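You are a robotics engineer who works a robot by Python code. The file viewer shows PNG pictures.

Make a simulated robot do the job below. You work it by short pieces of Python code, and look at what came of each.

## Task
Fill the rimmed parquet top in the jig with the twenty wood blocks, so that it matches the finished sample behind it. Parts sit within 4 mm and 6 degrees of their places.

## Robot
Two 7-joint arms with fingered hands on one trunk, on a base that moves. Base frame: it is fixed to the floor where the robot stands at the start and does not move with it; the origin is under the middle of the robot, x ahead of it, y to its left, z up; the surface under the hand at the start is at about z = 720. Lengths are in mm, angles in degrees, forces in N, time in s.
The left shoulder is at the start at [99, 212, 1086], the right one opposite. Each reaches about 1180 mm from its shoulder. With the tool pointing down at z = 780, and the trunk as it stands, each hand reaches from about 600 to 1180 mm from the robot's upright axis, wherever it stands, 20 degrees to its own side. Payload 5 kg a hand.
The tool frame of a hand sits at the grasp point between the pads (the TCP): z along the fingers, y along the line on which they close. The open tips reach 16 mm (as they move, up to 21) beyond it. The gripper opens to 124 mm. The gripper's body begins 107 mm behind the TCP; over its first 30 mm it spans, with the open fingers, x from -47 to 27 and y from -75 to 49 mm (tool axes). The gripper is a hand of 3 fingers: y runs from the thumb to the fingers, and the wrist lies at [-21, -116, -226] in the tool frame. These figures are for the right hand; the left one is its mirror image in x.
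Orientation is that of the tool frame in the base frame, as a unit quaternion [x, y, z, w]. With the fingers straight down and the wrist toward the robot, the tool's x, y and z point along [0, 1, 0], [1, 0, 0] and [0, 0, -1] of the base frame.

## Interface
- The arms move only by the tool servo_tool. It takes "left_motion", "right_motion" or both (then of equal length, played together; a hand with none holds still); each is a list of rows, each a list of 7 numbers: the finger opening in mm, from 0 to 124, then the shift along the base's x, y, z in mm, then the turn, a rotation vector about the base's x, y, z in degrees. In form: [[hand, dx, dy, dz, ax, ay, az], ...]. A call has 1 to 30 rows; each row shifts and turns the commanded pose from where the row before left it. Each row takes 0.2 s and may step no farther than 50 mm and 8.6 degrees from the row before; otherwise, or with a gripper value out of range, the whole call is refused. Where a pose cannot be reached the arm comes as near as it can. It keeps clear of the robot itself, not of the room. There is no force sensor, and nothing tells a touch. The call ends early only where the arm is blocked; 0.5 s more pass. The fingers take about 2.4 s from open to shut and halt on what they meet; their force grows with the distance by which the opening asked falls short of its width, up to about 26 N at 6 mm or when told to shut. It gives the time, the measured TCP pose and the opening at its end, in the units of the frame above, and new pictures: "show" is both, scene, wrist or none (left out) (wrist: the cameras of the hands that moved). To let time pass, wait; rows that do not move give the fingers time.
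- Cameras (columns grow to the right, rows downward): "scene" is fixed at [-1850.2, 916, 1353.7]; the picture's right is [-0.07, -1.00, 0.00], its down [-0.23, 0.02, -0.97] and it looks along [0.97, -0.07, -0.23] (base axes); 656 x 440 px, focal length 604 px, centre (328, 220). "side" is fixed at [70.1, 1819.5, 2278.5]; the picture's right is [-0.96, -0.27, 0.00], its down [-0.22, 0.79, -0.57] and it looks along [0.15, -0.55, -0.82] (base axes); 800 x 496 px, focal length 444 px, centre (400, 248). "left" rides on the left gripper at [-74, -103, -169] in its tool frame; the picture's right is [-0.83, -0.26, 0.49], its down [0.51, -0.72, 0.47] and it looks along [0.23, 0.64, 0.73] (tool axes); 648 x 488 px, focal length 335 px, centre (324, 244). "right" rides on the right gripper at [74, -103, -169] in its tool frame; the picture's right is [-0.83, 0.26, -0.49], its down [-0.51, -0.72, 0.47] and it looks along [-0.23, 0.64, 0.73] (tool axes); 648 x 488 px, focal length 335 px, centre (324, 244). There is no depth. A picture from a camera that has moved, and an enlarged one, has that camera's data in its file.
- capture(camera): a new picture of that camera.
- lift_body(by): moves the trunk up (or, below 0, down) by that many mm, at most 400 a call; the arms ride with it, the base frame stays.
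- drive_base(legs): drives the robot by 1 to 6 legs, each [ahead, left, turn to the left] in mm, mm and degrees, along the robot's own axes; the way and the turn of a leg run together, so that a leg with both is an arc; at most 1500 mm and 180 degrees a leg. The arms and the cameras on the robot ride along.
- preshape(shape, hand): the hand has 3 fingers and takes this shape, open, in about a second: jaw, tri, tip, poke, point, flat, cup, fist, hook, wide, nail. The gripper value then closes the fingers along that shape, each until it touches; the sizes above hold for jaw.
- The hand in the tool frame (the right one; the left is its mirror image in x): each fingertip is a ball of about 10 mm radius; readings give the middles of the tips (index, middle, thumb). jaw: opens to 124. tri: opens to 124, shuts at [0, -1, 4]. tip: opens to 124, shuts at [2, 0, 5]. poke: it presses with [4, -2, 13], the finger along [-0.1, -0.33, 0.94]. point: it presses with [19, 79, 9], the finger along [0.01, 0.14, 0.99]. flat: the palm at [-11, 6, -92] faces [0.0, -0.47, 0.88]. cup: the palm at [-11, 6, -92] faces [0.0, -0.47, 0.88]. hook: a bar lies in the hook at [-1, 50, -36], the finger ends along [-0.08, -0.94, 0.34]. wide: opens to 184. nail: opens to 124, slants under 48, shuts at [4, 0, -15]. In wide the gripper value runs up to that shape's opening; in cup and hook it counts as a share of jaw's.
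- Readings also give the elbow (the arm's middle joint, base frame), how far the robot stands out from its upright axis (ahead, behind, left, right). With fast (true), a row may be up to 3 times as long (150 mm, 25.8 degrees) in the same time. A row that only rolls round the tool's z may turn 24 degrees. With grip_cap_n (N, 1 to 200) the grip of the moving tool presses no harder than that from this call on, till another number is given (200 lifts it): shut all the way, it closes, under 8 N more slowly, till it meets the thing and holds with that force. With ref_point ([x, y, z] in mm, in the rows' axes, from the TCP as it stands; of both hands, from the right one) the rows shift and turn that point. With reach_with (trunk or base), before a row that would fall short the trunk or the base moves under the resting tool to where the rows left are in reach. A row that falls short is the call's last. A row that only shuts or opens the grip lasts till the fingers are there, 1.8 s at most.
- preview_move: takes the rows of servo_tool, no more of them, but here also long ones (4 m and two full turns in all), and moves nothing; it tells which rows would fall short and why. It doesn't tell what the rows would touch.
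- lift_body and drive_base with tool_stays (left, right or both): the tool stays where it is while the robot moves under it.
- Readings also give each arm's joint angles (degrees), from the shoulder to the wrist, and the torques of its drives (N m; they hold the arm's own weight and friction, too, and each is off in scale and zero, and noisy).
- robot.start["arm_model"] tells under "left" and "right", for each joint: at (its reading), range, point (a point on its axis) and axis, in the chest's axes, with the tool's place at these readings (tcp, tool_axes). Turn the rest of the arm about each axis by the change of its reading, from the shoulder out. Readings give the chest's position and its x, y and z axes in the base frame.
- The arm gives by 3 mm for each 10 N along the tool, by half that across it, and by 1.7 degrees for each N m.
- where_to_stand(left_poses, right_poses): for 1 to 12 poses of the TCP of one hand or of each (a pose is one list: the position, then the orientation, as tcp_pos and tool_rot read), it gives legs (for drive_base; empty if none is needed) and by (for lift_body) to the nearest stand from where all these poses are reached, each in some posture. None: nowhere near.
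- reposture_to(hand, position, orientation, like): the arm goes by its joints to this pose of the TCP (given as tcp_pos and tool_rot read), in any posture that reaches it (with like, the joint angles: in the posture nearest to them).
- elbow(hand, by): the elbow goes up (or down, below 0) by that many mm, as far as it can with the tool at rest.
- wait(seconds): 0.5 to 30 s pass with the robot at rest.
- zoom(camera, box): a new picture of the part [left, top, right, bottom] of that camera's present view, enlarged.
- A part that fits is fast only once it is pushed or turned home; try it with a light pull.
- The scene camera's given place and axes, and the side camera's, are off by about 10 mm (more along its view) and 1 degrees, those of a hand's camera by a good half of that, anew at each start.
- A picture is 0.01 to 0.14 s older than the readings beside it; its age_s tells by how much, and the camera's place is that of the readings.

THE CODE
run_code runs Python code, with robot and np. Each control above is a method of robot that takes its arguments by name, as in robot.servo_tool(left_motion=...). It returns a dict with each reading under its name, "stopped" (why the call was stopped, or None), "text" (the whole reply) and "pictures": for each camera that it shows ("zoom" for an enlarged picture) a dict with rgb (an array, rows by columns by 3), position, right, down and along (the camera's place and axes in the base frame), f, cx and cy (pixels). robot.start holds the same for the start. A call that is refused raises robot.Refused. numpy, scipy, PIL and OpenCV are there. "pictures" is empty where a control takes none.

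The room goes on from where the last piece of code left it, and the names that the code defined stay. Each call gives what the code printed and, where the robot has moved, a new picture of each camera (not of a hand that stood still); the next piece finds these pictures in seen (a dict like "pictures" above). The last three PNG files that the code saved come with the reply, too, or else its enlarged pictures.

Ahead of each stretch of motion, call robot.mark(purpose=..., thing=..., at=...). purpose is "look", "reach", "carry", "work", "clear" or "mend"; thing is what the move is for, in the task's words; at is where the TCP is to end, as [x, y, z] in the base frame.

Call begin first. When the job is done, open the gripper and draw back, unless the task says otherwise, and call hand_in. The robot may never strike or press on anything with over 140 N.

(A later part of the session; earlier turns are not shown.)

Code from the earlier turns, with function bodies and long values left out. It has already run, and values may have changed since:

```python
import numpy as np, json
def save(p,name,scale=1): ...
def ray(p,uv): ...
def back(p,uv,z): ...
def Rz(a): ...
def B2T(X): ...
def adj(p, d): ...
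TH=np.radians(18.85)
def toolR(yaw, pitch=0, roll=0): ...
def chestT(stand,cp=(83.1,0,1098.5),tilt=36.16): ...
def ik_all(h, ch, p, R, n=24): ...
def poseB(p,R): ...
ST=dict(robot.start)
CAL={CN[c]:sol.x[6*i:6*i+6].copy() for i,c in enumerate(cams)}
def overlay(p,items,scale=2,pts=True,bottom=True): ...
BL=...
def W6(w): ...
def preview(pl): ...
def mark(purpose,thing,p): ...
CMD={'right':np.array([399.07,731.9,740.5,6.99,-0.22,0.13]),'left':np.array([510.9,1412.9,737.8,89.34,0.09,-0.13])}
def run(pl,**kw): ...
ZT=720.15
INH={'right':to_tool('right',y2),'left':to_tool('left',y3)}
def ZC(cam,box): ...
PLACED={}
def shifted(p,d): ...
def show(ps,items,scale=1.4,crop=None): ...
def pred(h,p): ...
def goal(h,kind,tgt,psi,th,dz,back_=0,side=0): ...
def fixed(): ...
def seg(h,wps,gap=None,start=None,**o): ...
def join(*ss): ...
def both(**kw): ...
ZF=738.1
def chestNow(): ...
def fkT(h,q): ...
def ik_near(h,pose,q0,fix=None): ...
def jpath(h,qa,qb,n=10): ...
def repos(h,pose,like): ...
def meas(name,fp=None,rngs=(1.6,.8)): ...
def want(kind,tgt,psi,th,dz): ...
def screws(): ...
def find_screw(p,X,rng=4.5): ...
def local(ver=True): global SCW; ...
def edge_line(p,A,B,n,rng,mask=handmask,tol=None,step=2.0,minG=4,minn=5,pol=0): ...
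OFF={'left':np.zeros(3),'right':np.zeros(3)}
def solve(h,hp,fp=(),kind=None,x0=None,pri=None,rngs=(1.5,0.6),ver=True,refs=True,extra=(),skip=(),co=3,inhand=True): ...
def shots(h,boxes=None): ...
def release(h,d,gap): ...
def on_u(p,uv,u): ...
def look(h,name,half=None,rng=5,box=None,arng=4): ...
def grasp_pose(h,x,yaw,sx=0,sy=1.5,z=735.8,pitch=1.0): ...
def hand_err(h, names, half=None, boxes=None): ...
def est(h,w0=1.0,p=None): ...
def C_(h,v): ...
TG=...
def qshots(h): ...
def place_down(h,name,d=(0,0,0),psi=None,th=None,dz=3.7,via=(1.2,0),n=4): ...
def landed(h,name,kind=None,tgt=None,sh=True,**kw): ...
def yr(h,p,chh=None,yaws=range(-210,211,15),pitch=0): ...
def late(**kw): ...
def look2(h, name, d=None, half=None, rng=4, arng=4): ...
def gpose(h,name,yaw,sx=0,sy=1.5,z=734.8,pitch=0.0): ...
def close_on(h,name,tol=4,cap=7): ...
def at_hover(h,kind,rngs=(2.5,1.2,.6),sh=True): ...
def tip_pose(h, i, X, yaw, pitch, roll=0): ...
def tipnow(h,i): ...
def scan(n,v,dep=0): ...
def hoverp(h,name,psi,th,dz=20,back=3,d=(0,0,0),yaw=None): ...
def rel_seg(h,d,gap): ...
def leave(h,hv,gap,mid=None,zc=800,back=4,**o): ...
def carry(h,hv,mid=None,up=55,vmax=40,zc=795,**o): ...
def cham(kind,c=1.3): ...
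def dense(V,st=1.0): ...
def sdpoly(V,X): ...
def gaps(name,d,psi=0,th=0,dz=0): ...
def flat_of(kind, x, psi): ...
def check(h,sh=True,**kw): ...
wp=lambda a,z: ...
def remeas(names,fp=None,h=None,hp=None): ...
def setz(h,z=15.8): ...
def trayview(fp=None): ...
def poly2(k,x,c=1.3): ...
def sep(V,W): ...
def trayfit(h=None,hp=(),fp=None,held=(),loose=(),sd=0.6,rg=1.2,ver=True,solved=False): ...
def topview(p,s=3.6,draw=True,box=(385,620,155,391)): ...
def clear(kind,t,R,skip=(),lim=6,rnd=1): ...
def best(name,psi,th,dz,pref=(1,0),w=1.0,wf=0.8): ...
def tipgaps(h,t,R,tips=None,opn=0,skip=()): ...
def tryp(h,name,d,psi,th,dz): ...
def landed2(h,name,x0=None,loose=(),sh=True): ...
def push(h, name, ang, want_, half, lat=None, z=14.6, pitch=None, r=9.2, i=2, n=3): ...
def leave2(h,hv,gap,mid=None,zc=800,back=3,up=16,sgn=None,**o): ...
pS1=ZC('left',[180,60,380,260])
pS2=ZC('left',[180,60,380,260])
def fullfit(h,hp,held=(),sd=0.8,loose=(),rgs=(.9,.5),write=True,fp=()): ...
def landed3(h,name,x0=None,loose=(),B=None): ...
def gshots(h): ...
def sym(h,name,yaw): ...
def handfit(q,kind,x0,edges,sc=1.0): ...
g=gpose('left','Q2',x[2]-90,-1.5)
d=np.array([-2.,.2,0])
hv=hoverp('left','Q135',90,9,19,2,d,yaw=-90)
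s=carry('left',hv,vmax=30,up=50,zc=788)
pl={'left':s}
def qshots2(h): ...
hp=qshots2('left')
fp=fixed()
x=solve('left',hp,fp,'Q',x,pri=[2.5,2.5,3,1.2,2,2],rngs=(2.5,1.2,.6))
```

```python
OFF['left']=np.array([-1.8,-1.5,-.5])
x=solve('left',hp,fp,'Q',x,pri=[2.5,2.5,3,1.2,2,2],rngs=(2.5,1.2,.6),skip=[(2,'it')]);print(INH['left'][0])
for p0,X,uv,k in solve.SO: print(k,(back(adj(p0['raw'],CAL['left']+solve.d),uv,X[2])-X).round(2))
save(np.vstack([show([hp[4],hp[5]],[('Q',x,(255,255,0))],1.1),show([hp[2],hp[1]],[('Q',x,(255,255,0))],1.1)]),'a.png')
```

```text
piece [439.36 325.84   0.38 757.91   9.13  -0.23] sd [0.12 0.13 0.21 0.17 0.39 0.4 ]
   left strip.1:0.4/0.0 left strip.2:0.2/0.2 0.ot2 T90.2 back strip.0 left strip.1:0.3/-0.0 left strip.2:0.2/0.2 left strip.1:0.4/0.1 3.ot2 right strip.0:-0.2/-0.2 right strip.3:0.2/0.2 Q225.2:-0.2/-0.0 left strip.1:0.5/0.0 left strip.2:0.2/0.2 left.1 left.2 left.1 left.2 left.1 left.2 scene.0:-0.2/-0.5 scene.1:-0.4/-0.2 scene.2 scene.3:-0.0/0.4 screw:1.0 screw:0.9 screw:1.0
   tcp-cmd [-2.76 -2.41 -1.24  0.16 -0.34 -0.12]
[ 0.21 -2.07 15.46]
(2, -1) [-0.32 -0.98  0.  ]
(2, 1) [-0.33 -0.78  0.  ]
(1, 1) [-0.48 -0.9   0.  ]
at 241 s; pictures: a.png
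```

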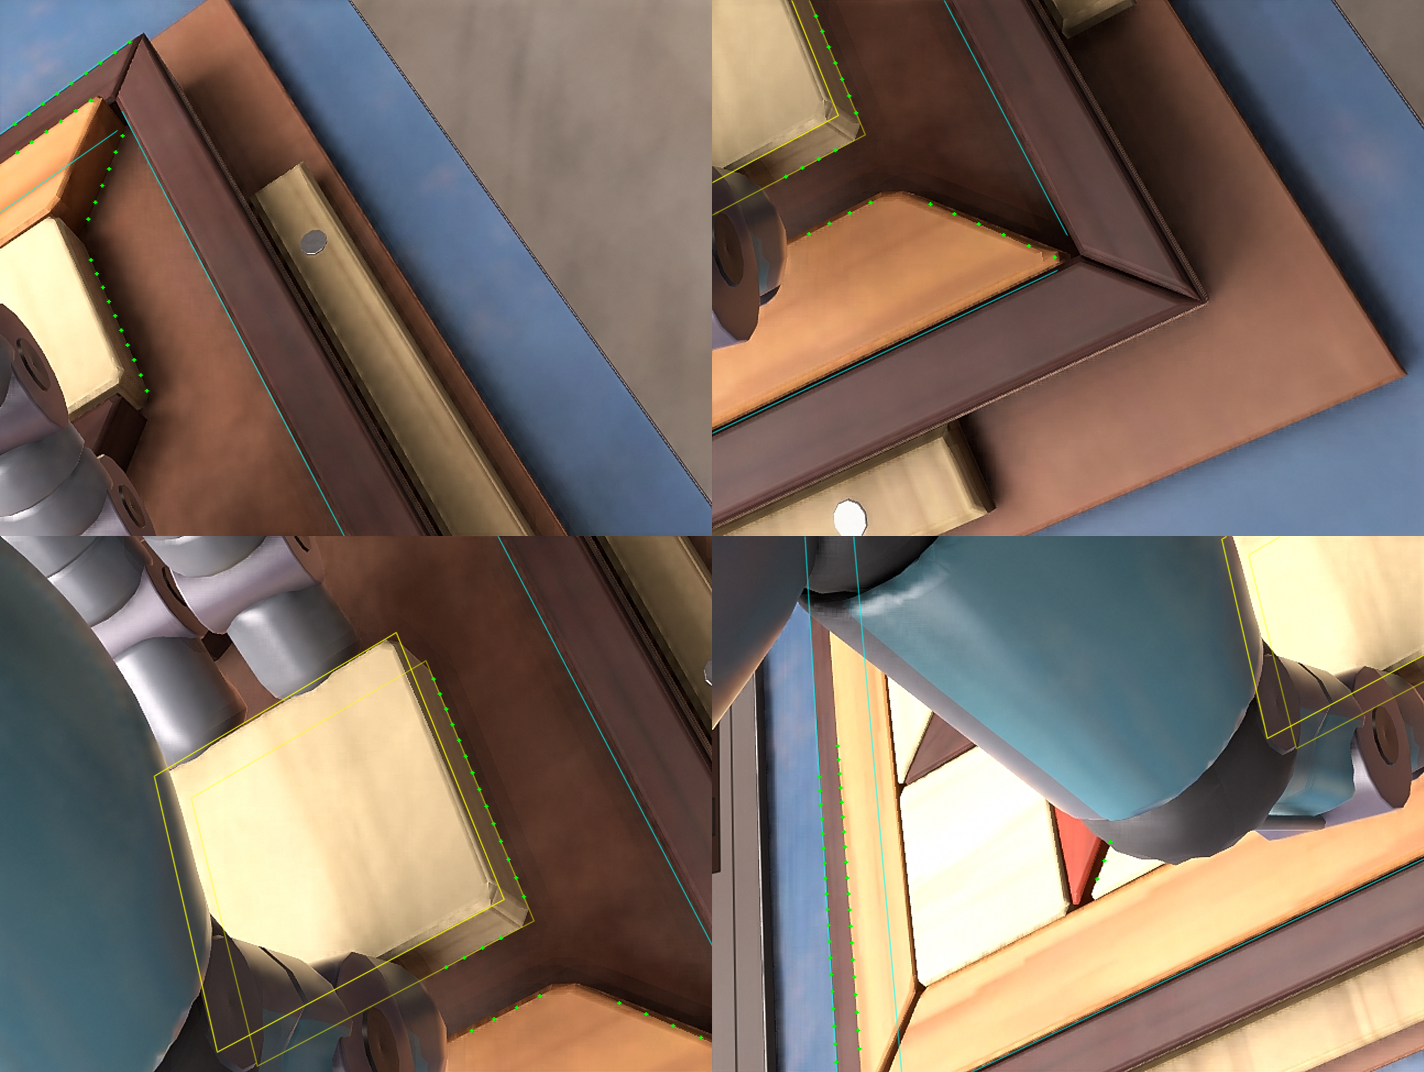

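```python
OFF['left']=solve.tool[0]-CMD['left'][:3]
tryp('left','Q135',[-2.2,-.5,0],90,9,4.2)
s1=place_down('left','Q135',[-2.6,-.5,0],90,9,4.2,via=(1,0),n=4)
g2=goal('left','Q',TG['Q135'][1]+[1.8,-.3,0],90,9,4.2);s2=seg('left',[g2],start=s1[0][-1],n=3)
s=join(s1,s2);print(s[0].round(1));place_down.last=('Q',TG['Q135'][1]+[1.8,-.3,0],90,9,4.2)
assert np.abs(s[0][-1]-CMD['left'])[3:].max()<6
PLACED['R2']=('R',np.r_[TG['R2'][1]+[1,-1.3,0],ZF,0,0]);PLACED['T90']=('T',np.r_[TG['T90'][1]+[-1,.6,.5],ZF,0,0])
mark('carry','light square block',s[0][-1]);run({'left':s})
hp=qshots2('left');fp=fixed();x=solve('left',hp,fp,'Q',pred('left',hp[0]),pri=[2,2,2,.7,1,1],co=1.5,skip=[(2,'it'),'T90','R2'])
print(x[:4]-want('Q',TG['Q135'][1],90,9,4.2),INH['left'][0],flat_of('Q',x,90)[:3]-TG['Q135'][1])
save(np.vstack([show([hp[2],hp[5]],[('Q',x,(255,255,0))],1.1),show(fp,[('Q',x,(255,255,0))],1.1)]),'a.png')
```

```text
[-2.2, -0.5, 0] 9 4.2 tilt {'T90': 3.3, 'left strip': 2.9, 'R2': 0.9} flat {'T90': 2.2, 'left strip': 1.4, 'R2': 0.8} 
      tips {'index': (1.3, 'floor'), 'middle': (1.0, 'floor'), 'thumb': (1.1, 'left strip')} 
      open {'index': (0.5, 'floor'), 'middle': (0.2, 'floor'), 'thumb': (1.9, 'left strip')}
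[[441.9 325.6 774.2 -91.2  -9.   -0.2]
 [442.1 326.7 772.  -91.3  -9.   -0.2]
 [442.3 328.6 767.6 -91.4  -8.9  -0.3]
 [442.4 329.9 763.7 -91.5  -8.9  -0.4]
 [442.4 330.4 761.7 -91.5  -8.9  -0.4]
 [443.6 330.4 761.7 -91.5  -8.9  -0.4]
 [445.7 330.5 761.7 -91.5  -8.9  -0.4]
 [446.8 330.6 761.7 -91.5  -8.9  -0.4]]
left [445.29 330.88 763.   -91.35  -8.76  -0.39] err [-1.5   0.29  1.34  0.13  0.1   0.01] gap 43.6 
    q [129.6, 14.3, -103.9, 99.8, 93.0, -48.4, -3.2] elbow [ 424.  840. 1107.] tips [[-7.8, 30.6, 5.6], [16.1, 31.0, 4.9], [-0.4, -34.6, 3.9]]
piece [444.72 333.85  -0.09 746.27   8.36   0.08] sd [0.11 0.16 0.2  0.15 0.42 0.42]
   left strip.1:0.6/0.1 0.ot2 back strip.0:-0.2/-0.2 left strip.1:0.5/0.1 left strip.1:0.6/0.4 3.ot2 right strip.0 right strip.3 Q225.2 left strip.1:0.6/0.1 left.1 left.2 left.1 left.2 left.1 left.2 scene.0:-0.1/-0.3 scene.1:-0.9/0.0 scene.2:0.1/-0.6 scene.3:-0.3/0.1 screw:0.5 screw:0.5 screw:0.3 screw:0.3
   tcp-cmd [-2.22 -0.62 -0.45  0.08 -0.06 -0.1 ]
[ 2.33  2.75 -0.16  0.93] [ 0.15 -3.27 15.5 ] [ 2.31  2.58 -0.16]
at 243 s; pictures: scene, left, side, a.png
```

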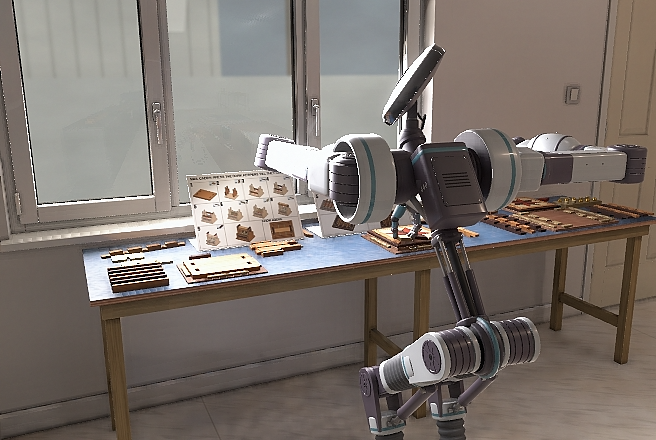

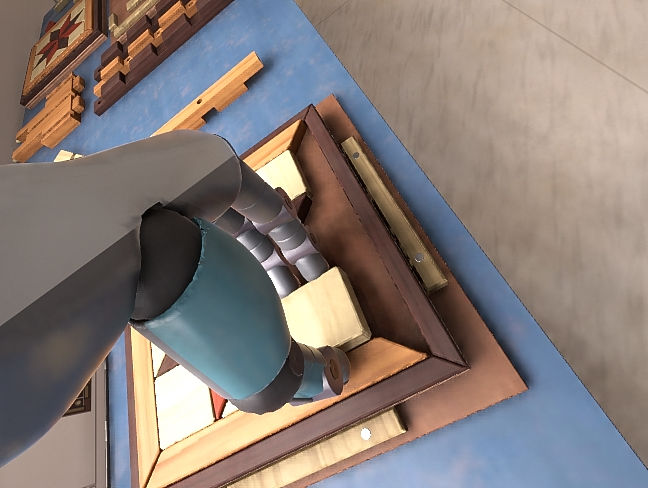

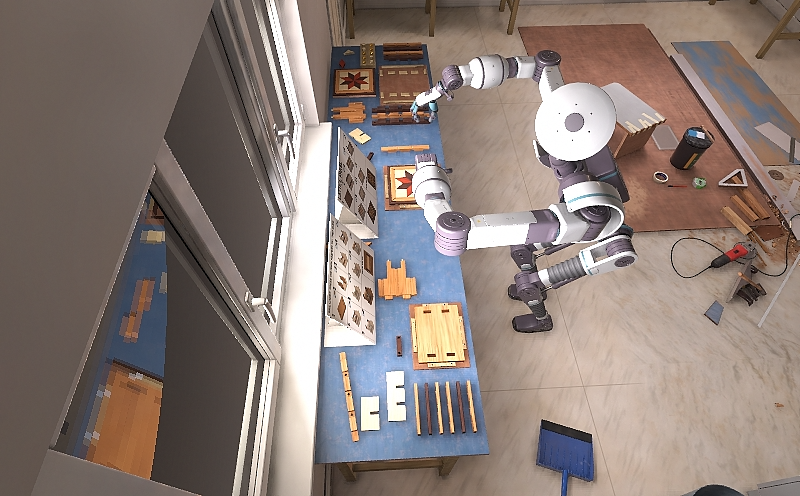

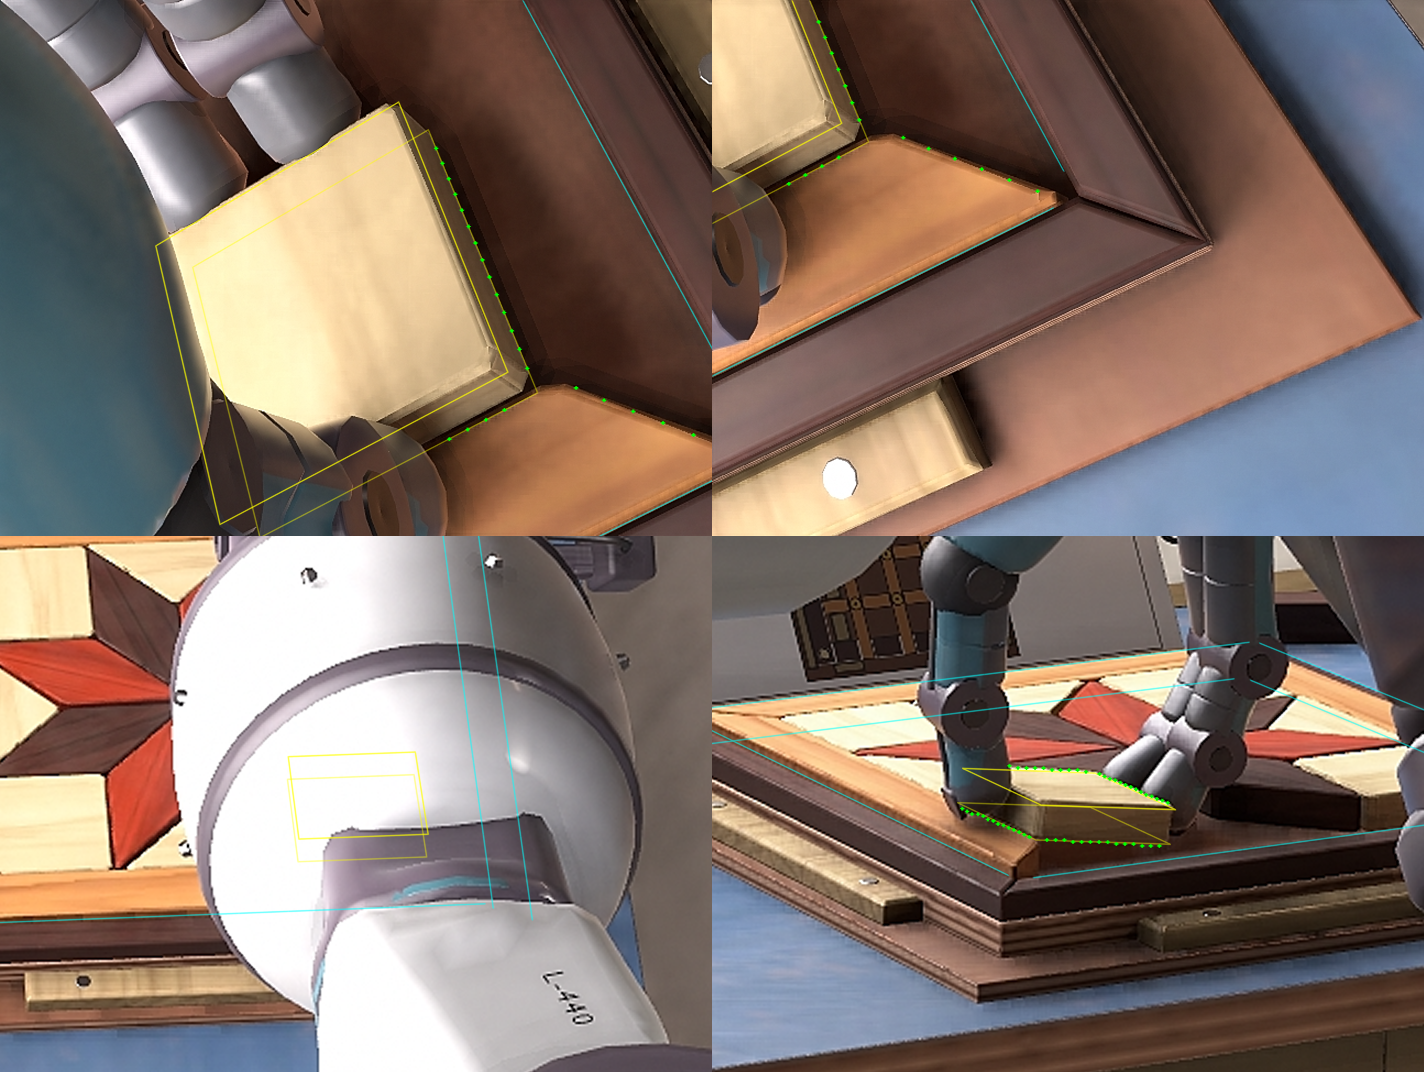

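```python
OFF['left']=solve.tool[0]-CMD['left'][:3]
PLACED['R2']=('R',np.r_[TG['R2'][1]+[1.6,-1.3,0],ZF,0,0]);PLACED['T90']=('T',np.r_[TG['T90'][1]+[0.2,.8,.5],ZF,0,0])
p=ZC('side',[385,170,435,205]);save(topview(p,7,box=(440,570,255,391)),'a.png')
save(ZC('left',[190,370,310,460]),'b.png')
```

```text
at 243 s; pictures: a.png, b.png
```

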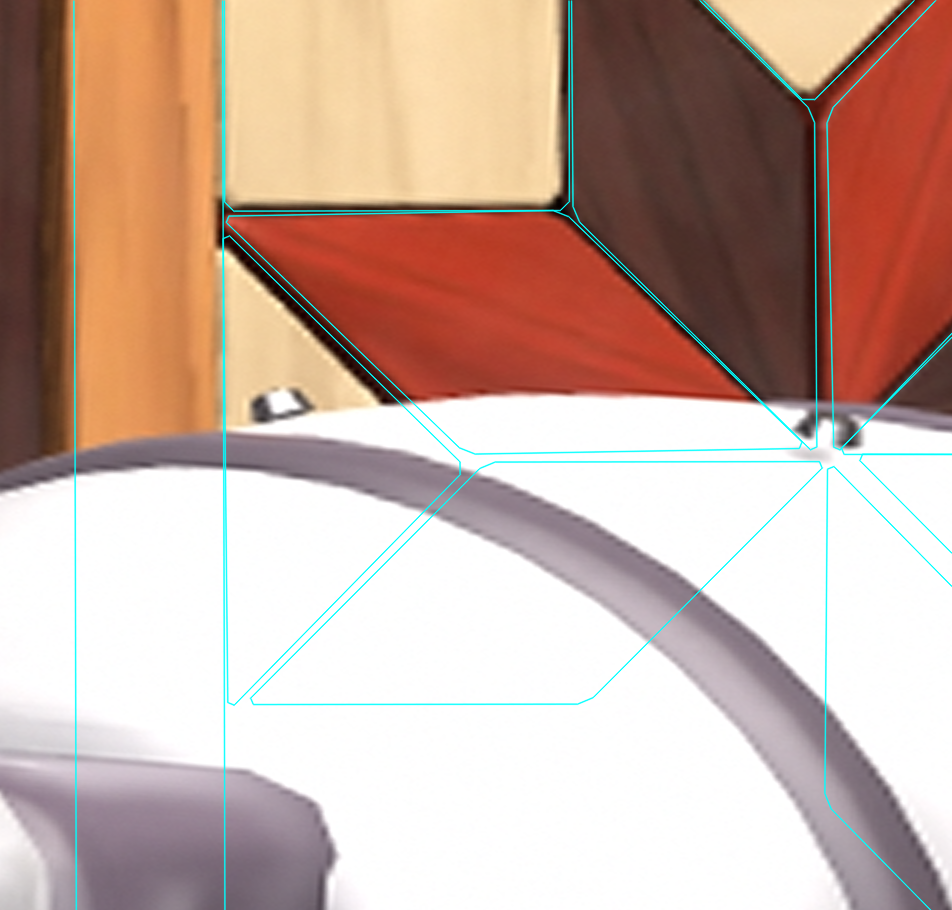

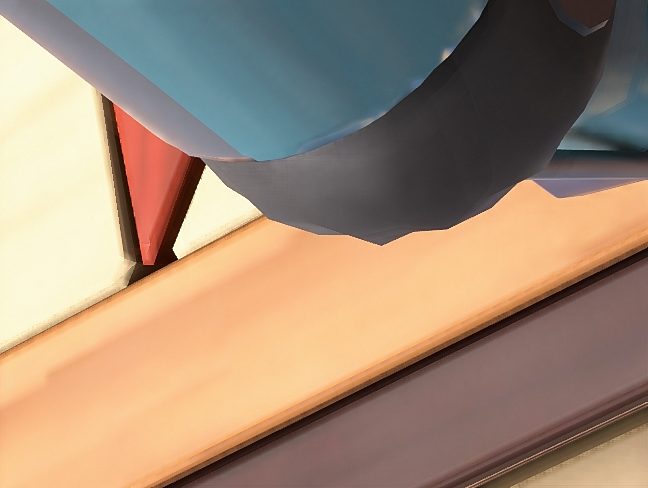

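```python
q=shifted(ZC('left',[190,370,310,460]),solve.d)
for uv in ([205,166],[175,247]):
    X=back(q,np.array(uv,float),ZF+11);r=X[:2]-TG['T90'][1][:2];print(X.round(1),'T90 edge shift along 315deg',round((r-[0,-17.14])@np.array([.707,-.707]),2))
for uv in ([98,95],[125,255]):
    X=back(q,np.array(uv,float),ZF+12);print('Q45 front top edge',X.round(1))
for uv in ([113,105],[142,262]):
    X=back(q,np.array(uv,float),ZF+11);print('R1 back edge',X.round(1))
for uv in ([30,340],[125,287],[262,218]):
    X=back(q,np.array(uv,float),ZF+11);print('strip inner edge',X.round(1))
for du in (-1,-.5,0):
    PLACED['T90']=('T',np.r_[TG['T90'][1]+[du,.8,.5],ZF,0,0]);print(du,gaps('Q135',[2.3,.5,0]))
```

```text
[527.7 350.8 748.4] T90 edge shift along 315deg -1.64
[534.2 357.8 748.4] T90 edge shift along 315deg -1.95
Q45 front top edge [540.8 336.6 749.4]
Q45 front top edge [540.8 356.1 749.4]
R1 back edge [539.6 338.4 748.4]
R1 back edge [539.4 357.5 748.4]
strip inner edge [557.9 359.6 748.4]
strip inner edge [542.5 359.2 748.4]
strip inner edge [521.1 359.5 748.4]
-1 {'T90': -0.6, 'left strip': 0.4, 'R2': 0.1}
-0.5 {'T90': -0.2, 'left strip': 0.4, 'R2': 0.1}
0 {'T90': 0.1, 'left strip': 0.4, 'R2': 0.1}
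at 243 s; pictures: 1032_zoom.png
```

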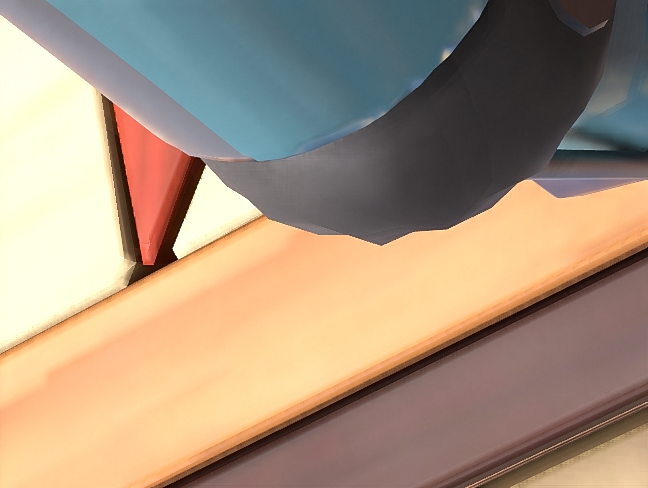

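```python
PLACED['T90']=('T',np.r_[TG['T90'][1]+[-1.3,.8,.5],ZF,0,0])
mark('carry','light square block',CMD['left']+W6([-1.6,-.2,-.6]))
release('left',[-1.6,-.2,-.6],55)
hp=qshots2('left');fp=fixed();x=solve('left',hp,fp,'Q',np.r_[TG['Q135'][1]+[1,0,0],ZF,0,0],pri=[3,3,3,1.5,2,2],co=2.5,inhand=False,skip=[(2,'it'),'R2'])
print(x[:3]-TG['Q135'][1]);OFF['left']=solve.tool[0]-CMD['left'][:3];PLACED['Q135']=('Q',np.r_[x[:3],ZF,0,0])
save(np.vstack([show([hp[2],hp[5]],[('Q',x,(255,255,0))],1.1),show(fp,[('Q',x,(255,255,0))],1.1)]),'a.png')
```

```text
left [443.77 331.08 761.9  -91.35  -8.76  -0.39] err [-1.41  0.69  0.84  0.13  0.1   0.01] gap 54.5 
    q [129.6, 14.2, -104.0, 100.0, 92.9, -48.3, -3.0] elbow [ 424.  840. 1107.] tips [[-9.1, 37.0, 4.7], [14.5, 37.5, 4.6], [0.2, -39.3, 4.2]]
piece [442.75 334.68  -0.34 738.54   0.24   0.16] sd [0.12 0.24 0.21 0.26 0.62 0.53]
   left strip.1:0.8/0.4 0.ot2 T90.2 back strip.0:-0.3/-0.2 left strip.1:0.8/0.4 3.ot2 right strip.0 right strip.3:0.1/0.2 Q225.2 left strip.1:0.9/0.3 left.2 left.2 left.3 left.2 scene.0 scene.3 screw:0.3 screw:0.4 screw:0.2 screw:0.5
   tcp-cmd [-1.94 -0.77  0.03  0.04  0.08 -0.03]
[ 0.36  1.4  -0.42]
at 244 s; pictures: scene, left, side, a.png
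```

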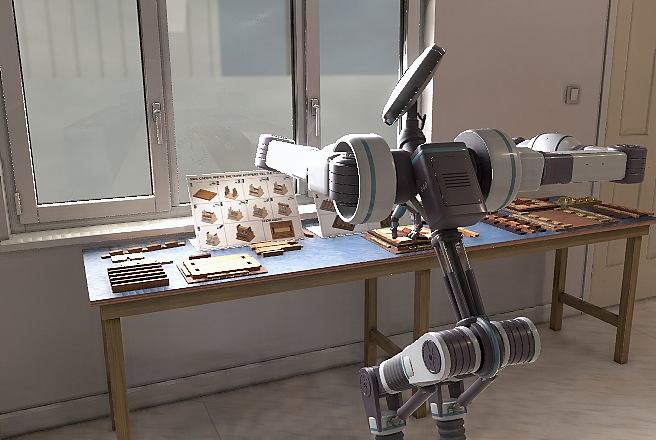

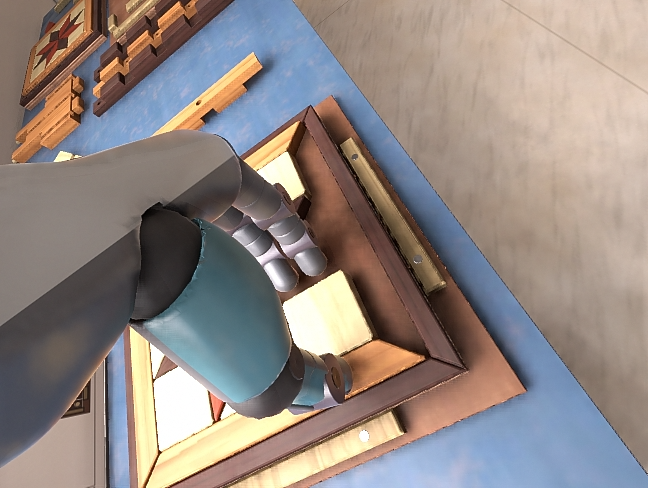

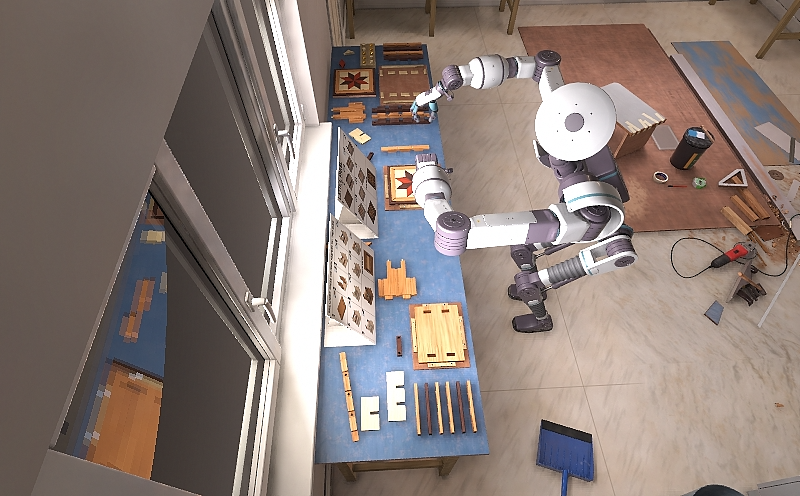

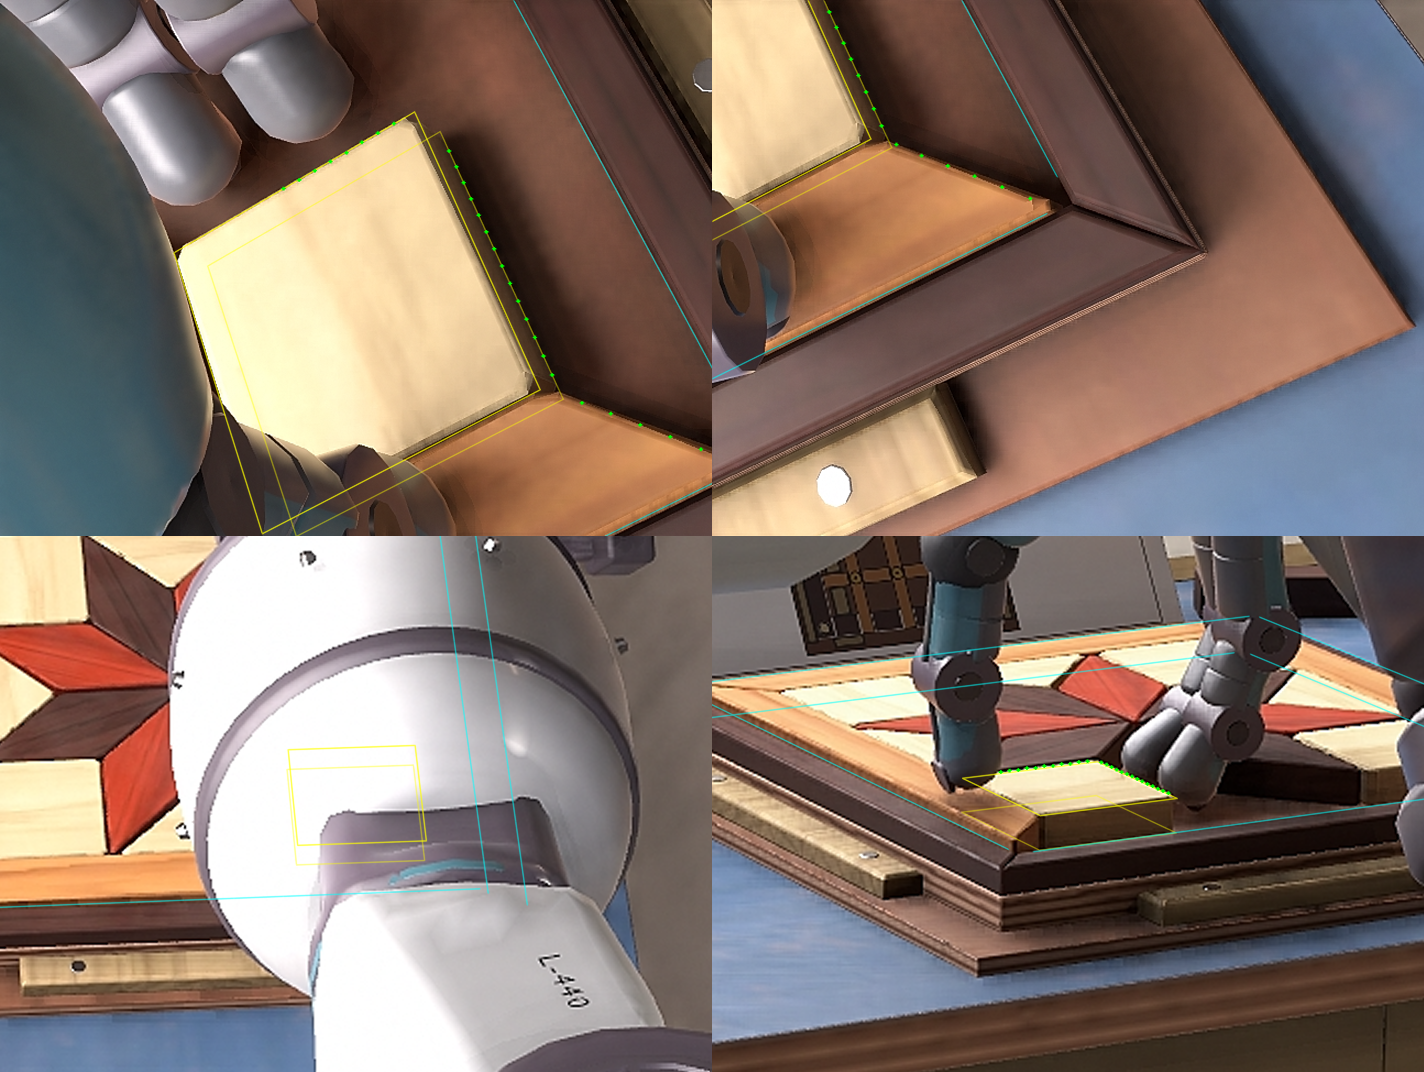

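```python
p=ZC('side',[322,205,402,255]);ps=ZC('scene',[290,215,350,255])
x0=np.array([812.4,605,-90,ZT,0,0])
save(np.vstack([overlay(p,[('S',x0,(255,255,0))],1.0)[:, :656],overlay(ps,[('S',x0,(255,255,0))],1.0)]),'a.png')
save(np.hstack([overlay(pS1,[('S',x0,(255,255,0))],1.0),overlay(pS2,[('S',x0,(255,255,0))],1.0)]),'b.png')
pp=ZC('side',[300,110,420,360]);save(pp,'c.png');print(pp['rgb'].shape)
```

```text
(496, 800, 3)
at 244 s; pictures: a.png, b.png, c.png
```

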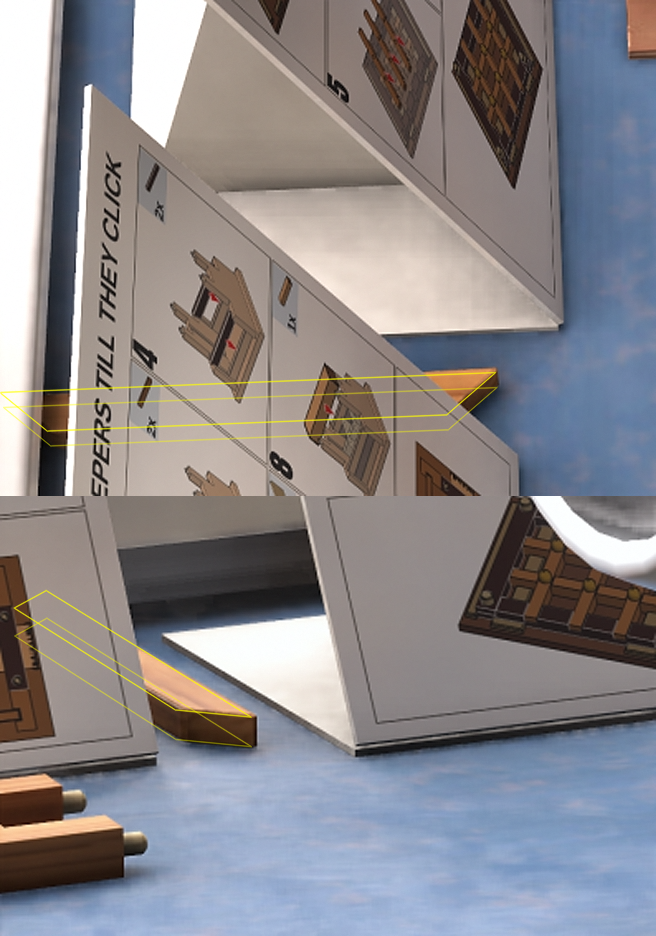

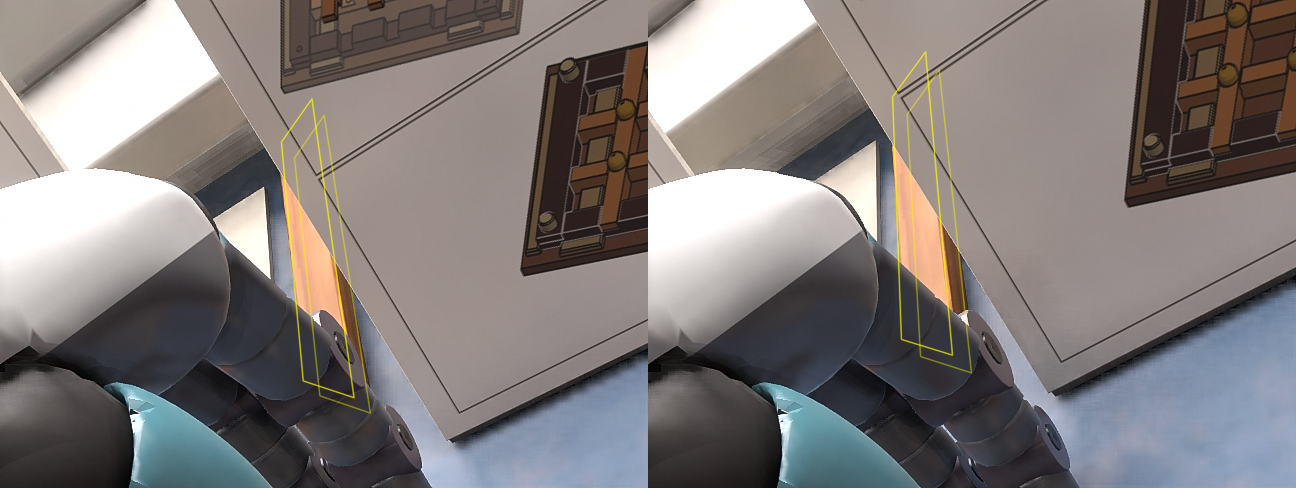

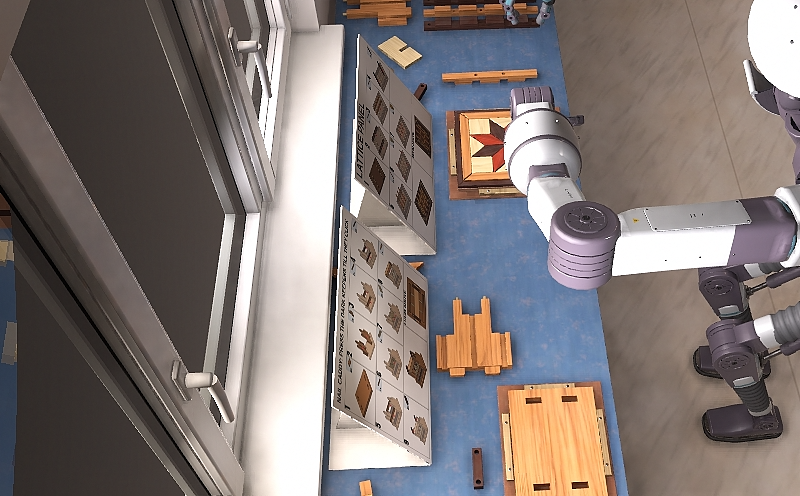

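```python
BL['S2']=('S',x0.copy())
c0=chestNow();print(c0[0].round(1),c0[1].round(2),chestT((-163,581,-4))[0].round(1))
print({k:v for k,v in ST.items() if not k.startswith(('left','right'))})
def mg(h,chh,p,y,pt=0):
    s=ik_all(h,chh,p,toolR(y,pt));return round(s[0][0]) if s else -1
import time
for st in [(-150,-120,0),(-150,-220,0),(-150,-320,0),(-150,-220,-15),(-150,-220,15),(-100,-200,0)]:
    c=chestT(st)
    print(st,'R: Rr4',mg('right',c,[860,-735,735],-16.5),mg('right',c,[860,-735,735],163.5),'T4',mg('right',c,[823,-856,735],101),mg('right',c,[823,-856,735],-79),
      'R3',mg('right',c,[450,290,760],45,10),'T180',mg('right',c,[435,273,765],180),mg('right',c,[435,273,765],0),
      '| L: S',mg('left',c,[560,605,735],90),mg('left',c,[560,560,735],90),'front',mg('left',c,[406,273,760],0,-3))
```

```text
.1, -0.55, -0.15, 1.34, 0.13]\nleft_elbow: [74.4, 659.3, 914.1]\nright_tcp_pos: [740.1, 70.1, 1022.4]\nright_tool_rot: [0.707, 0.707, 0.0, -0.001]\nright_finger_gap: 123.7\nright_shape: jaw\nright_fingertips: [[9.4, 70.9, 3.4], [-16.1, 72.3, 4.3], [-0.7, -72.3, 1.7]]\nright_joint angles: [112.2, 15.1, -52.8, 106.7, 43.6, -115.2, 63.8]\nright_joint torques: [48.65, -4.05, 16.98, 0.56, -1.18, 1.24, 0.83]\nright_elbow: [560.7, -309.5, 993.1]\ntrunk travel left (down, up): [-275.0, 288.0]\nrobot x, y, heading: [-1.4, -2.0, -0.2]\nstands out: [835.0, 297.0, 743.0, 393.0]\nchest position: [83.1, 0.2, 1098.5]\nchest axes: [[0.8074, 0.0, -0.59], [0.0, 1.0, 0.0], [0.59, 0.0, 0.8074]]', 'clock': 244.3, 'trunk travel left (down, up)': [-275.0, 288.0], 'robot x, y, heading': [-342.3, 497.4, 14.9], 'stands out': [713.0, 297.0, 368.0, 763.0], 'chest position': [-264.1, 520.2, 1097.4], 'chest axes': [[0.7799, 0.2083, -0.5903], [-0.258, 0.9661, 0.0], [0.5703, 0.1523, 0.8072]], 'pictures':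 {'scene': {'position': array([-1850.2,   916. ,  1353.7]), 'right': array([-0.07, -1.  ,  0.  ]), 'down': array([-0.23,  0.02, -0.97]), 'along': array([ 0.97, -0.07, -0.23]), 'f': 604.4, 'cx': 328.0, 'cy': 220.0, 'age_s': 0.018, 'rgb': array([[[115, 105,  99],
        [115, 105,  99],
        [115, 105,  99],
        ...,
        [137, 114,  95],
        [137, 114,  95],
        [136, 114,  95]],

       [[114, 106,  99],
        [114, 105,  99],
        [115, 106,  99],
        ...,
        [135, 113,  93],
        [136, 114,  94],
        [136, 115,  95]],

       [[113, 106,  99],
        [114, 106,  99],
        [115, 106,  99],
        ...,
        [137, 115,  96],
        [135, 114,  94],
        [136, 115,  95]],

       ...,

       [[ 71,  62,  56],
        [ 75,  67,  61],
        [ 71,  63,  58],
        ...,
        [150, 135, 123],
        [150, 135, 123],
        [151, 138, 124]],

       [[ 69,  61,  55],
        [ 65,  57,  51],
        [ 59,  52,  46],
        ...,
        [150, 135, 123],
        [150, 136, 123],
        [150, 138, 123]],

       [[ 66,  58,  51],
        [ 57,  48,  42],
        [ 48,  39,  34],
        ...,
        [150, 136, 123],
        [150, 136, 122],
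        [151, 138, 123]]], shape=(440, 656, 3), dtype=uint8)}, 'right': {'position': array([ 636.6,  144.3, 1191. ]), 'right': array([ 0.26, -0.83,  0.49]), 'down': array([-0.72, -0.51, -0.47]), 'along': array([ 0.64, -0.23, -0.73]), 'f': 335.4, 'cx': 324.0, 'cy': 244.0, 'age_s': 0.031, 'rgb': array([[[107, 105, 106],
        [109, 107, 109],
        [110, 108, 110],
        ...,
        [ 76,  66,  61],
        [ 79,  67,  63],
        [ 79,  68,  64]],

       [[105, 103, 104],
        [110, 108, 109],
        [112, 110, 112],
        ...,
        [ 77,  67,  62],
        [ 78,  67,  63],
        [ 78,  67,  62]],

       [[108, 107, 107],
        [112, 110, 111],
        [115, 112, 114],
        ...,
        [ 78,  67,  62],
        [ 77,  67,  61],
        [ 78,  68,  62]],

       ...,

       [[ 82,  99, 130],
        [ 82,  99, 130],
        [ 82,  98, 129],
        ...,
        [ 49,  42,  44],
        [ 49,  42,  44],
        [ 49,  42,  45]],

       [[ 83,  98, 130],
        [ 84, 100, 131],
        [ 84, 101, 131],
        ...,
        [ 50,  43,  43],
        [ 50,  42,  43],
        [ 50,  42,  44]],

       [[ 85,  99, 130],
        [ 86, 101, 131],
        [ 86, 102, 132],
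        ...,
        [ 48,  41,  40],
        [ 50,  42,  42],
        [ 49,  41,  41]]], shape=(488, 648, 3), dtype=uint8)}, 'left': {'position': array([ 354.4,  444.3, 1189.5]), 'right': array([-0.26, -0.83, -0.49]), 'down': array([-0.72,  0.51, -0.47]), 'along': array([ 0.64,  0.23, -0.73]), 'f': 335.4, 'cx': 324.0, 'cy': 244.0, 'age_s': 0.037, 'rgb': array([[[201, 199, 189],
        [202, 200, 190],
        [202, 200, 190],
        ...,
        [200, 130,  80],
        [205, 135,  85],
        [209, 139,  89]],

       [[203, 200, 190],
        [202, 200, 190],
        [201, 199, 190],
        ...,
        [180, 109,  61],
        [178, 108,  59],
        [181, 110,  62]],

       [[203, 200, 190],
        [202, 199, 190],
        [201, 199, 190],
        ...,
        [199, 128,  78],
        [201, 130,  80],
        [204, 132,  82]],

       ...,

       [[190, 169, 148],
        [183, 159, 136],
        [179, 153, 126],
        ...,
        [228, 163, 130],
        [228, 163, 129],
        [229, 163, 129]],

       [[216, 201, 184],
        [202, 185, 167],
        [195, 174, 153],
        ...,
        [228, 162, 130],
        [230, 164, 131],
        [231, 164, 131]],

       [[255, 255, 246],
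        [255, 255, 248],
        [240, 226, 211],
        ...,
        [224, 158, 126],
        [229, 163, 131],
        [229, 160, 130]]], shape=(488, 648, 3), dtype=uint8)}, 'side': {'position': array([  70.1, 1819.5, 2278.5]), 'right': array([-0.96, -0.27,  0.  ]), 'down': array([-0.22,  0.79, -0.57]), 'along': array([ 0.15, -0.55, -0.82]), 'f': 443.5, 'cx': 400.0, 'cy': 248.0, 'age_s': 0.017, 'rgb': array([[[107,  94,  87],
        [107,  94,  85],
        [106,  92,  84],
        ...,
        [108,  84,  56],
        [111,  86,  59],
        [113,  87,  62]],

       [[106,  93,  85],
        [107,  93,  85],
        [107,  93,  85],
        ...,
        [107,  83,  55],
        [113,  89,  62],
        [ 89,  65,  40]],

       [[107,  93,  85],
        [107,  93,  85],
        [107,  92,  85],
        ...,
        [112,  87,  61],
        [ 99,  75,  50],
        [ 94,  70,  45]],

       ...,

       [[ 92,  82,  74],
        [ 92,  81,  73],
        [ 92,  81,  74],
        ...,
        [134, 129, 127],
        [133, 127, 126],
        [134, 128, 127]],

       [[ 91,  81,  74],
        [ 93,  82,  75],
        [ 91,  80,  74],
        ...,
        [134, 129, 127],
        [134, 128, 127],
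        [133, 127, 127]],

       [[ 92,  82,  75],
        [ 93,  82,  75],
        [ 93,  83,  76],
        ...,
        [133, 128, 126],
        [136, 130, 128],
        [136, 130, 128]]], shape=(496, 800, 3), dtype=uint8)}}, 'arm_model': {'left': {'at': [22.41, 65.17, 59.36, 132.27, 82.3, -104.61, 20.77], 'range': [[-66.0, 170.0], [-23.0, 147.0], [-147.0, 147.0], [2.0, 144.0], [-164.0, 164.0], [-115.0, 115.0], [-172.0, 172.0]], 'point': [[20.0, 127.9, 0.0], [20.0, 211.7, 0.0], [43.0, 342.0, -55.7], [102.8, 658.9, -152.8], [114.2, 643.2, -8.3], [120.4, 540.2, 273.7], [173.0, 540.2, 257.7]], 'axis': [[0.0, -1.0, 0.0], [0.9245, 0.0, 0.3812], [-0.1601, -0.9076, 0.3882], [0.9717, -0.214, -0.0996], [-0.0207, 0.3431, -0.9391], [-0.1028, -0.935, -0.3394], [-0.9571, 0.0001, 0.2897]], 'slides': [False, False, False, False, False, False, False], 'tcp': [346.9, 518.8, 159.9], 'tool_axes': [[0.0001, 1.0, 0.0], [0.8074, -0.0001, 0.59], [0.59, 0.0, -0.8074]]}, 'right': {'at': [112.22, 15.12, -52.82, 106.68, 43.62, -115.17, 63.76], 'range': [[-66.0, 170.0], [-23.0, 147.0], [-147.0, 147.0], [2.0, 144.0], [-164.0, 164.0], [-115.0, 115.0], [-172.0, 172.0]], 'point': [[20.0, -128.0, 0.0], [20.0, -211.7, 0.0], [148.3, -249.2, 52.4], [446.3, -308.9, 197.5], [435.5, -195.2, 288.2], [348.1, 48.5, 440.3], [400.7, 48.5, 424.4]], 'axis': [[0.0, -1.0, 0.0], [0.3781, 0.0, -0.9258], [0.8937, -0.2608, 0.365], [-0.4472, -0.5834, 0.678], [-0.2911, 0.8117, 0.5064], [0.2597, -0.4424, 0.8584], [0.9571, 0.0, -0.2896]], 'slides': [False, False, False, False, False, False, False], 'tcp': [574.6, 69.9, 326.6], 'tool_axes': [[0.0, 1.0, 0.0003], [0.8073, -0.0002, 0.5901], [0.5901, 0.0002, -0.8073]]}}}
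(-150, -120, 0) R: Rr4 36 -1 T4 -1 -1 R3 20 T180 -1 9 | L: S 30 30 front 9
(-150, -220, 0) R: Rr4 51 -1 T4 -1 34 R3 8 T180 -1 -1 | L: S 34 31 front 17
(-150, -320, 0) R: Rr4 49 -1 T4 -1 28 R3 -1 T180 -1 -1 | L: S 46 39 front 27
(-150, -220, -15) R: Rr4 31 -1 T4 -1 -1 R3 -1 T180 -1 -1 | L: S 43 41 front 15
(-150, -220, 15) R: Rr4 54 -1 T4 -1 36 R3 25 T180 6 15 | L: S 29 25 front 22
(-100, -200, 0) R: Rr4 51 -1 T4 -1 34 R3 10 T180 -1 -1 | L: S 32 27 front 10
at 244 s; pictures: none, as the robot has not moved
```

```python
def PB(p,y,pt=0): return [float(a) for a in poseB(np.array(p,float),toolR(y,pt))]
def wts(L=None,R=None):
    kw={}
    if L: kw['left_poses']=L
    if R: kw['right_poses']=R
    r=robot.where_to_stand(**kw);legs=r.get('legs')
    if legs is None: return r['text'][:200]
    x,y,th=ST['robot x, y, heading']
    for a,l,t in legs:
        dd=Rz(np.radians(th+t/2))@np.array([a,l,0])*np.sinc(t/360);x+=dd[0];y+=dd[1];th+=t
    return B2T([x,y,0]).round()[:2],round(th-np.degrees(TH)),'by',r.get('by'),legs
Rr=PB([860,-735,735],-16.5);Ta=PB([823,-856,735],101);Ts=PB([823,-856,735],-79);P3=PB([450,290,760],45,10);Pa=PB([435,273,765],180);Ps=PB([435,273,765],0)
LS=[PB([560,605,735],90),PB([406,273,760],0,-3)]
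print('all apex',wts(LS,[Rr,Ta,P3,Pa]));print('right apex',wts(None,[Rr,Ta,P3,Pa]));print('T only',wts(None,[Ta,Pa]));print('T grip',wts(None,[Ta]));print('all straddle',wts(LS,[Rr,Ts,P3,Ps]))
```

```text
all apex (array([ 154., -268.]), 26, 'by', 0.0, [[375.0, -825.0, 0.0], [0.0, 0.0, 30.0]])
right apex (array([ 234., -198.]), 11, 'by', 0.0, [[450.0, -750.0, 0.0], [0.0, 0.0, 15.0]])
T only (array([ 234., -198.]), 11, 'by', -200.0, [[450.0, -750.0, 0.0], [0.0, 0.0, 15.0]])
T grip (array([ 309., -203.]), -4, 'by', 0.0, [[525.0, -750.0, 0.0]])
all straddle (array([ 239., -123.]), -4, 'by', 200.0, [[450.0, -675.0, 0.0]])
at 244 s; pictures: scene, side
```

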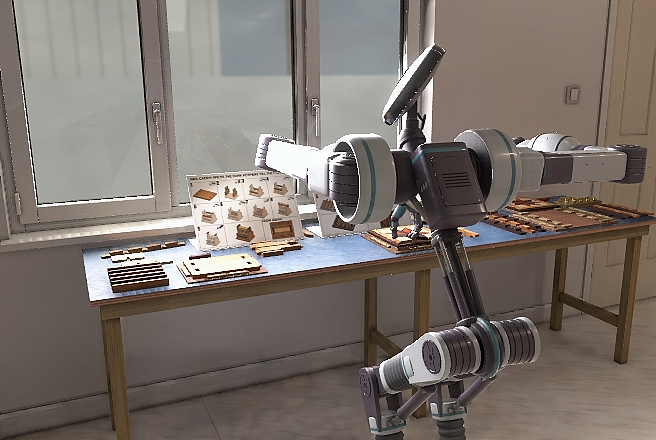

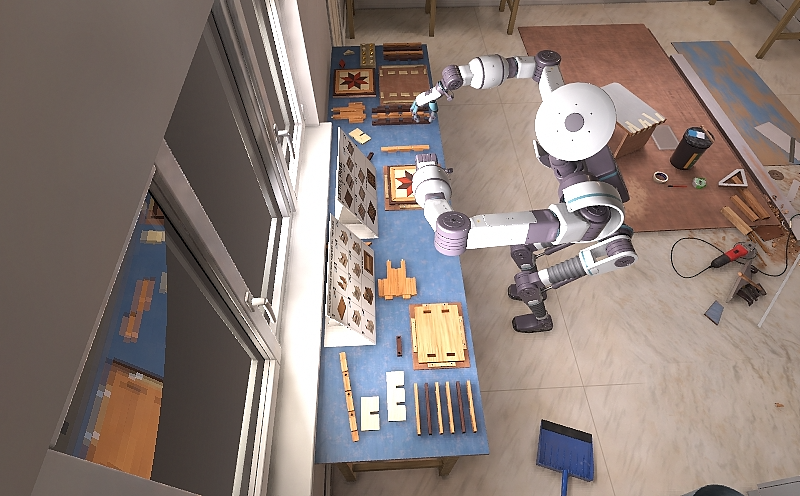

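```python
S_=ZC('side',[0,0,800,496]);C_s=ZC('scene',[0,0,656,440]);print(S_['rgb'].shape,C_s['rgb'].shape)
def tri2(a,b):
    r1,r2=ray(S_,np.array(a,float)),ray(C_s,np.array(b,float));A=np.stack([r1,-r2],1);t=np.linalg.lstsq(A,C_s['position']-S_['position'],rcond=None)[0]
    X1,X2=S_['position']+t[0]*r1,C_s['position']+t[1]*r2;return ((X1+X2)/2).round(),round(np.linalg.norm(X1-X2))
print('toes',back(S_,np.array([507,293.]),20).round(),back(S_,np.array([512,322.]),20).round())
print('knee',tri2((520,246),(436,372)),tri2((528,277),(374,380)))
print('table legs',back(C_s,np.array([422,410.]),0).round(),back(C_s,np.array([622,360.]),0).round())
save(np.hstack([ZC('side',[480,190,660,350])['rgb'][:440],ZC('scene',[330,240,560,440])['rgb']]),'a.png')
for st in [(-50,-250,15),(0,-250,15),(0,-300,15),(0,-250,25),(0,-350,25),(50,-270,20),(50,-330,20)]:
    c=chestT(st)
    print(st,'R: Rr4',mg('right',c,[860,-735,735],-16.5),'T4',mg('right',c,[823,-856,735],101),mg('right',c,[823,-856,735],-79),
      'R3',mg('right',c,[450,290,760],45,10),'T180',mg('right',c,[435,273,765],180),mg('right',c,[435,273,765],0),
      '| L: S',mg('left',c,[560,605,735],90),'front',mg('left',c,[406,273,760],0,-3))
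```

```text
(496, 800, 3) (440, 656, 3)
toes [-42. 483.  20.] [-36. 666.  20.]
knee (array([-19., 473., 461.]), 24) (array([-11., 676., 481.]), 43)
table legs [454. 221.   0.] [ 438. -897.    0.]
(-50, -250, 15) R: Rr4 55 T4 -1 33 R3 19 T180 5 8 | L: S 28 front 14
(0, -250, 15) R: Rr4 49 T4 12 30 R3 17 T180 6 4 | L: S 28 front 9
(0, -300, 15) R: Rr4 45 T4 17 25 R3 11 T180 -1 -1 | L: S 32 front 14
(0, -250, 25) R: Rr4 47 T4 16 45 R3 27 T180 20 14 | L: S 24 front 12
(0, -350, 25) R: Rr4 39 T4 25 41 R3 17 T180 4 5 | L: S 33 front 23
(50, -270, 20) R: Rr4 38 T4 20 42 R3 17 T180 10 3 | L: S 27 front 8
(50, -330, 20) R: Rr4 34 T4 26 38 R3 11 T180 1 -1 | L: S 31 front 15
at 244 s; pictures: a.png
```

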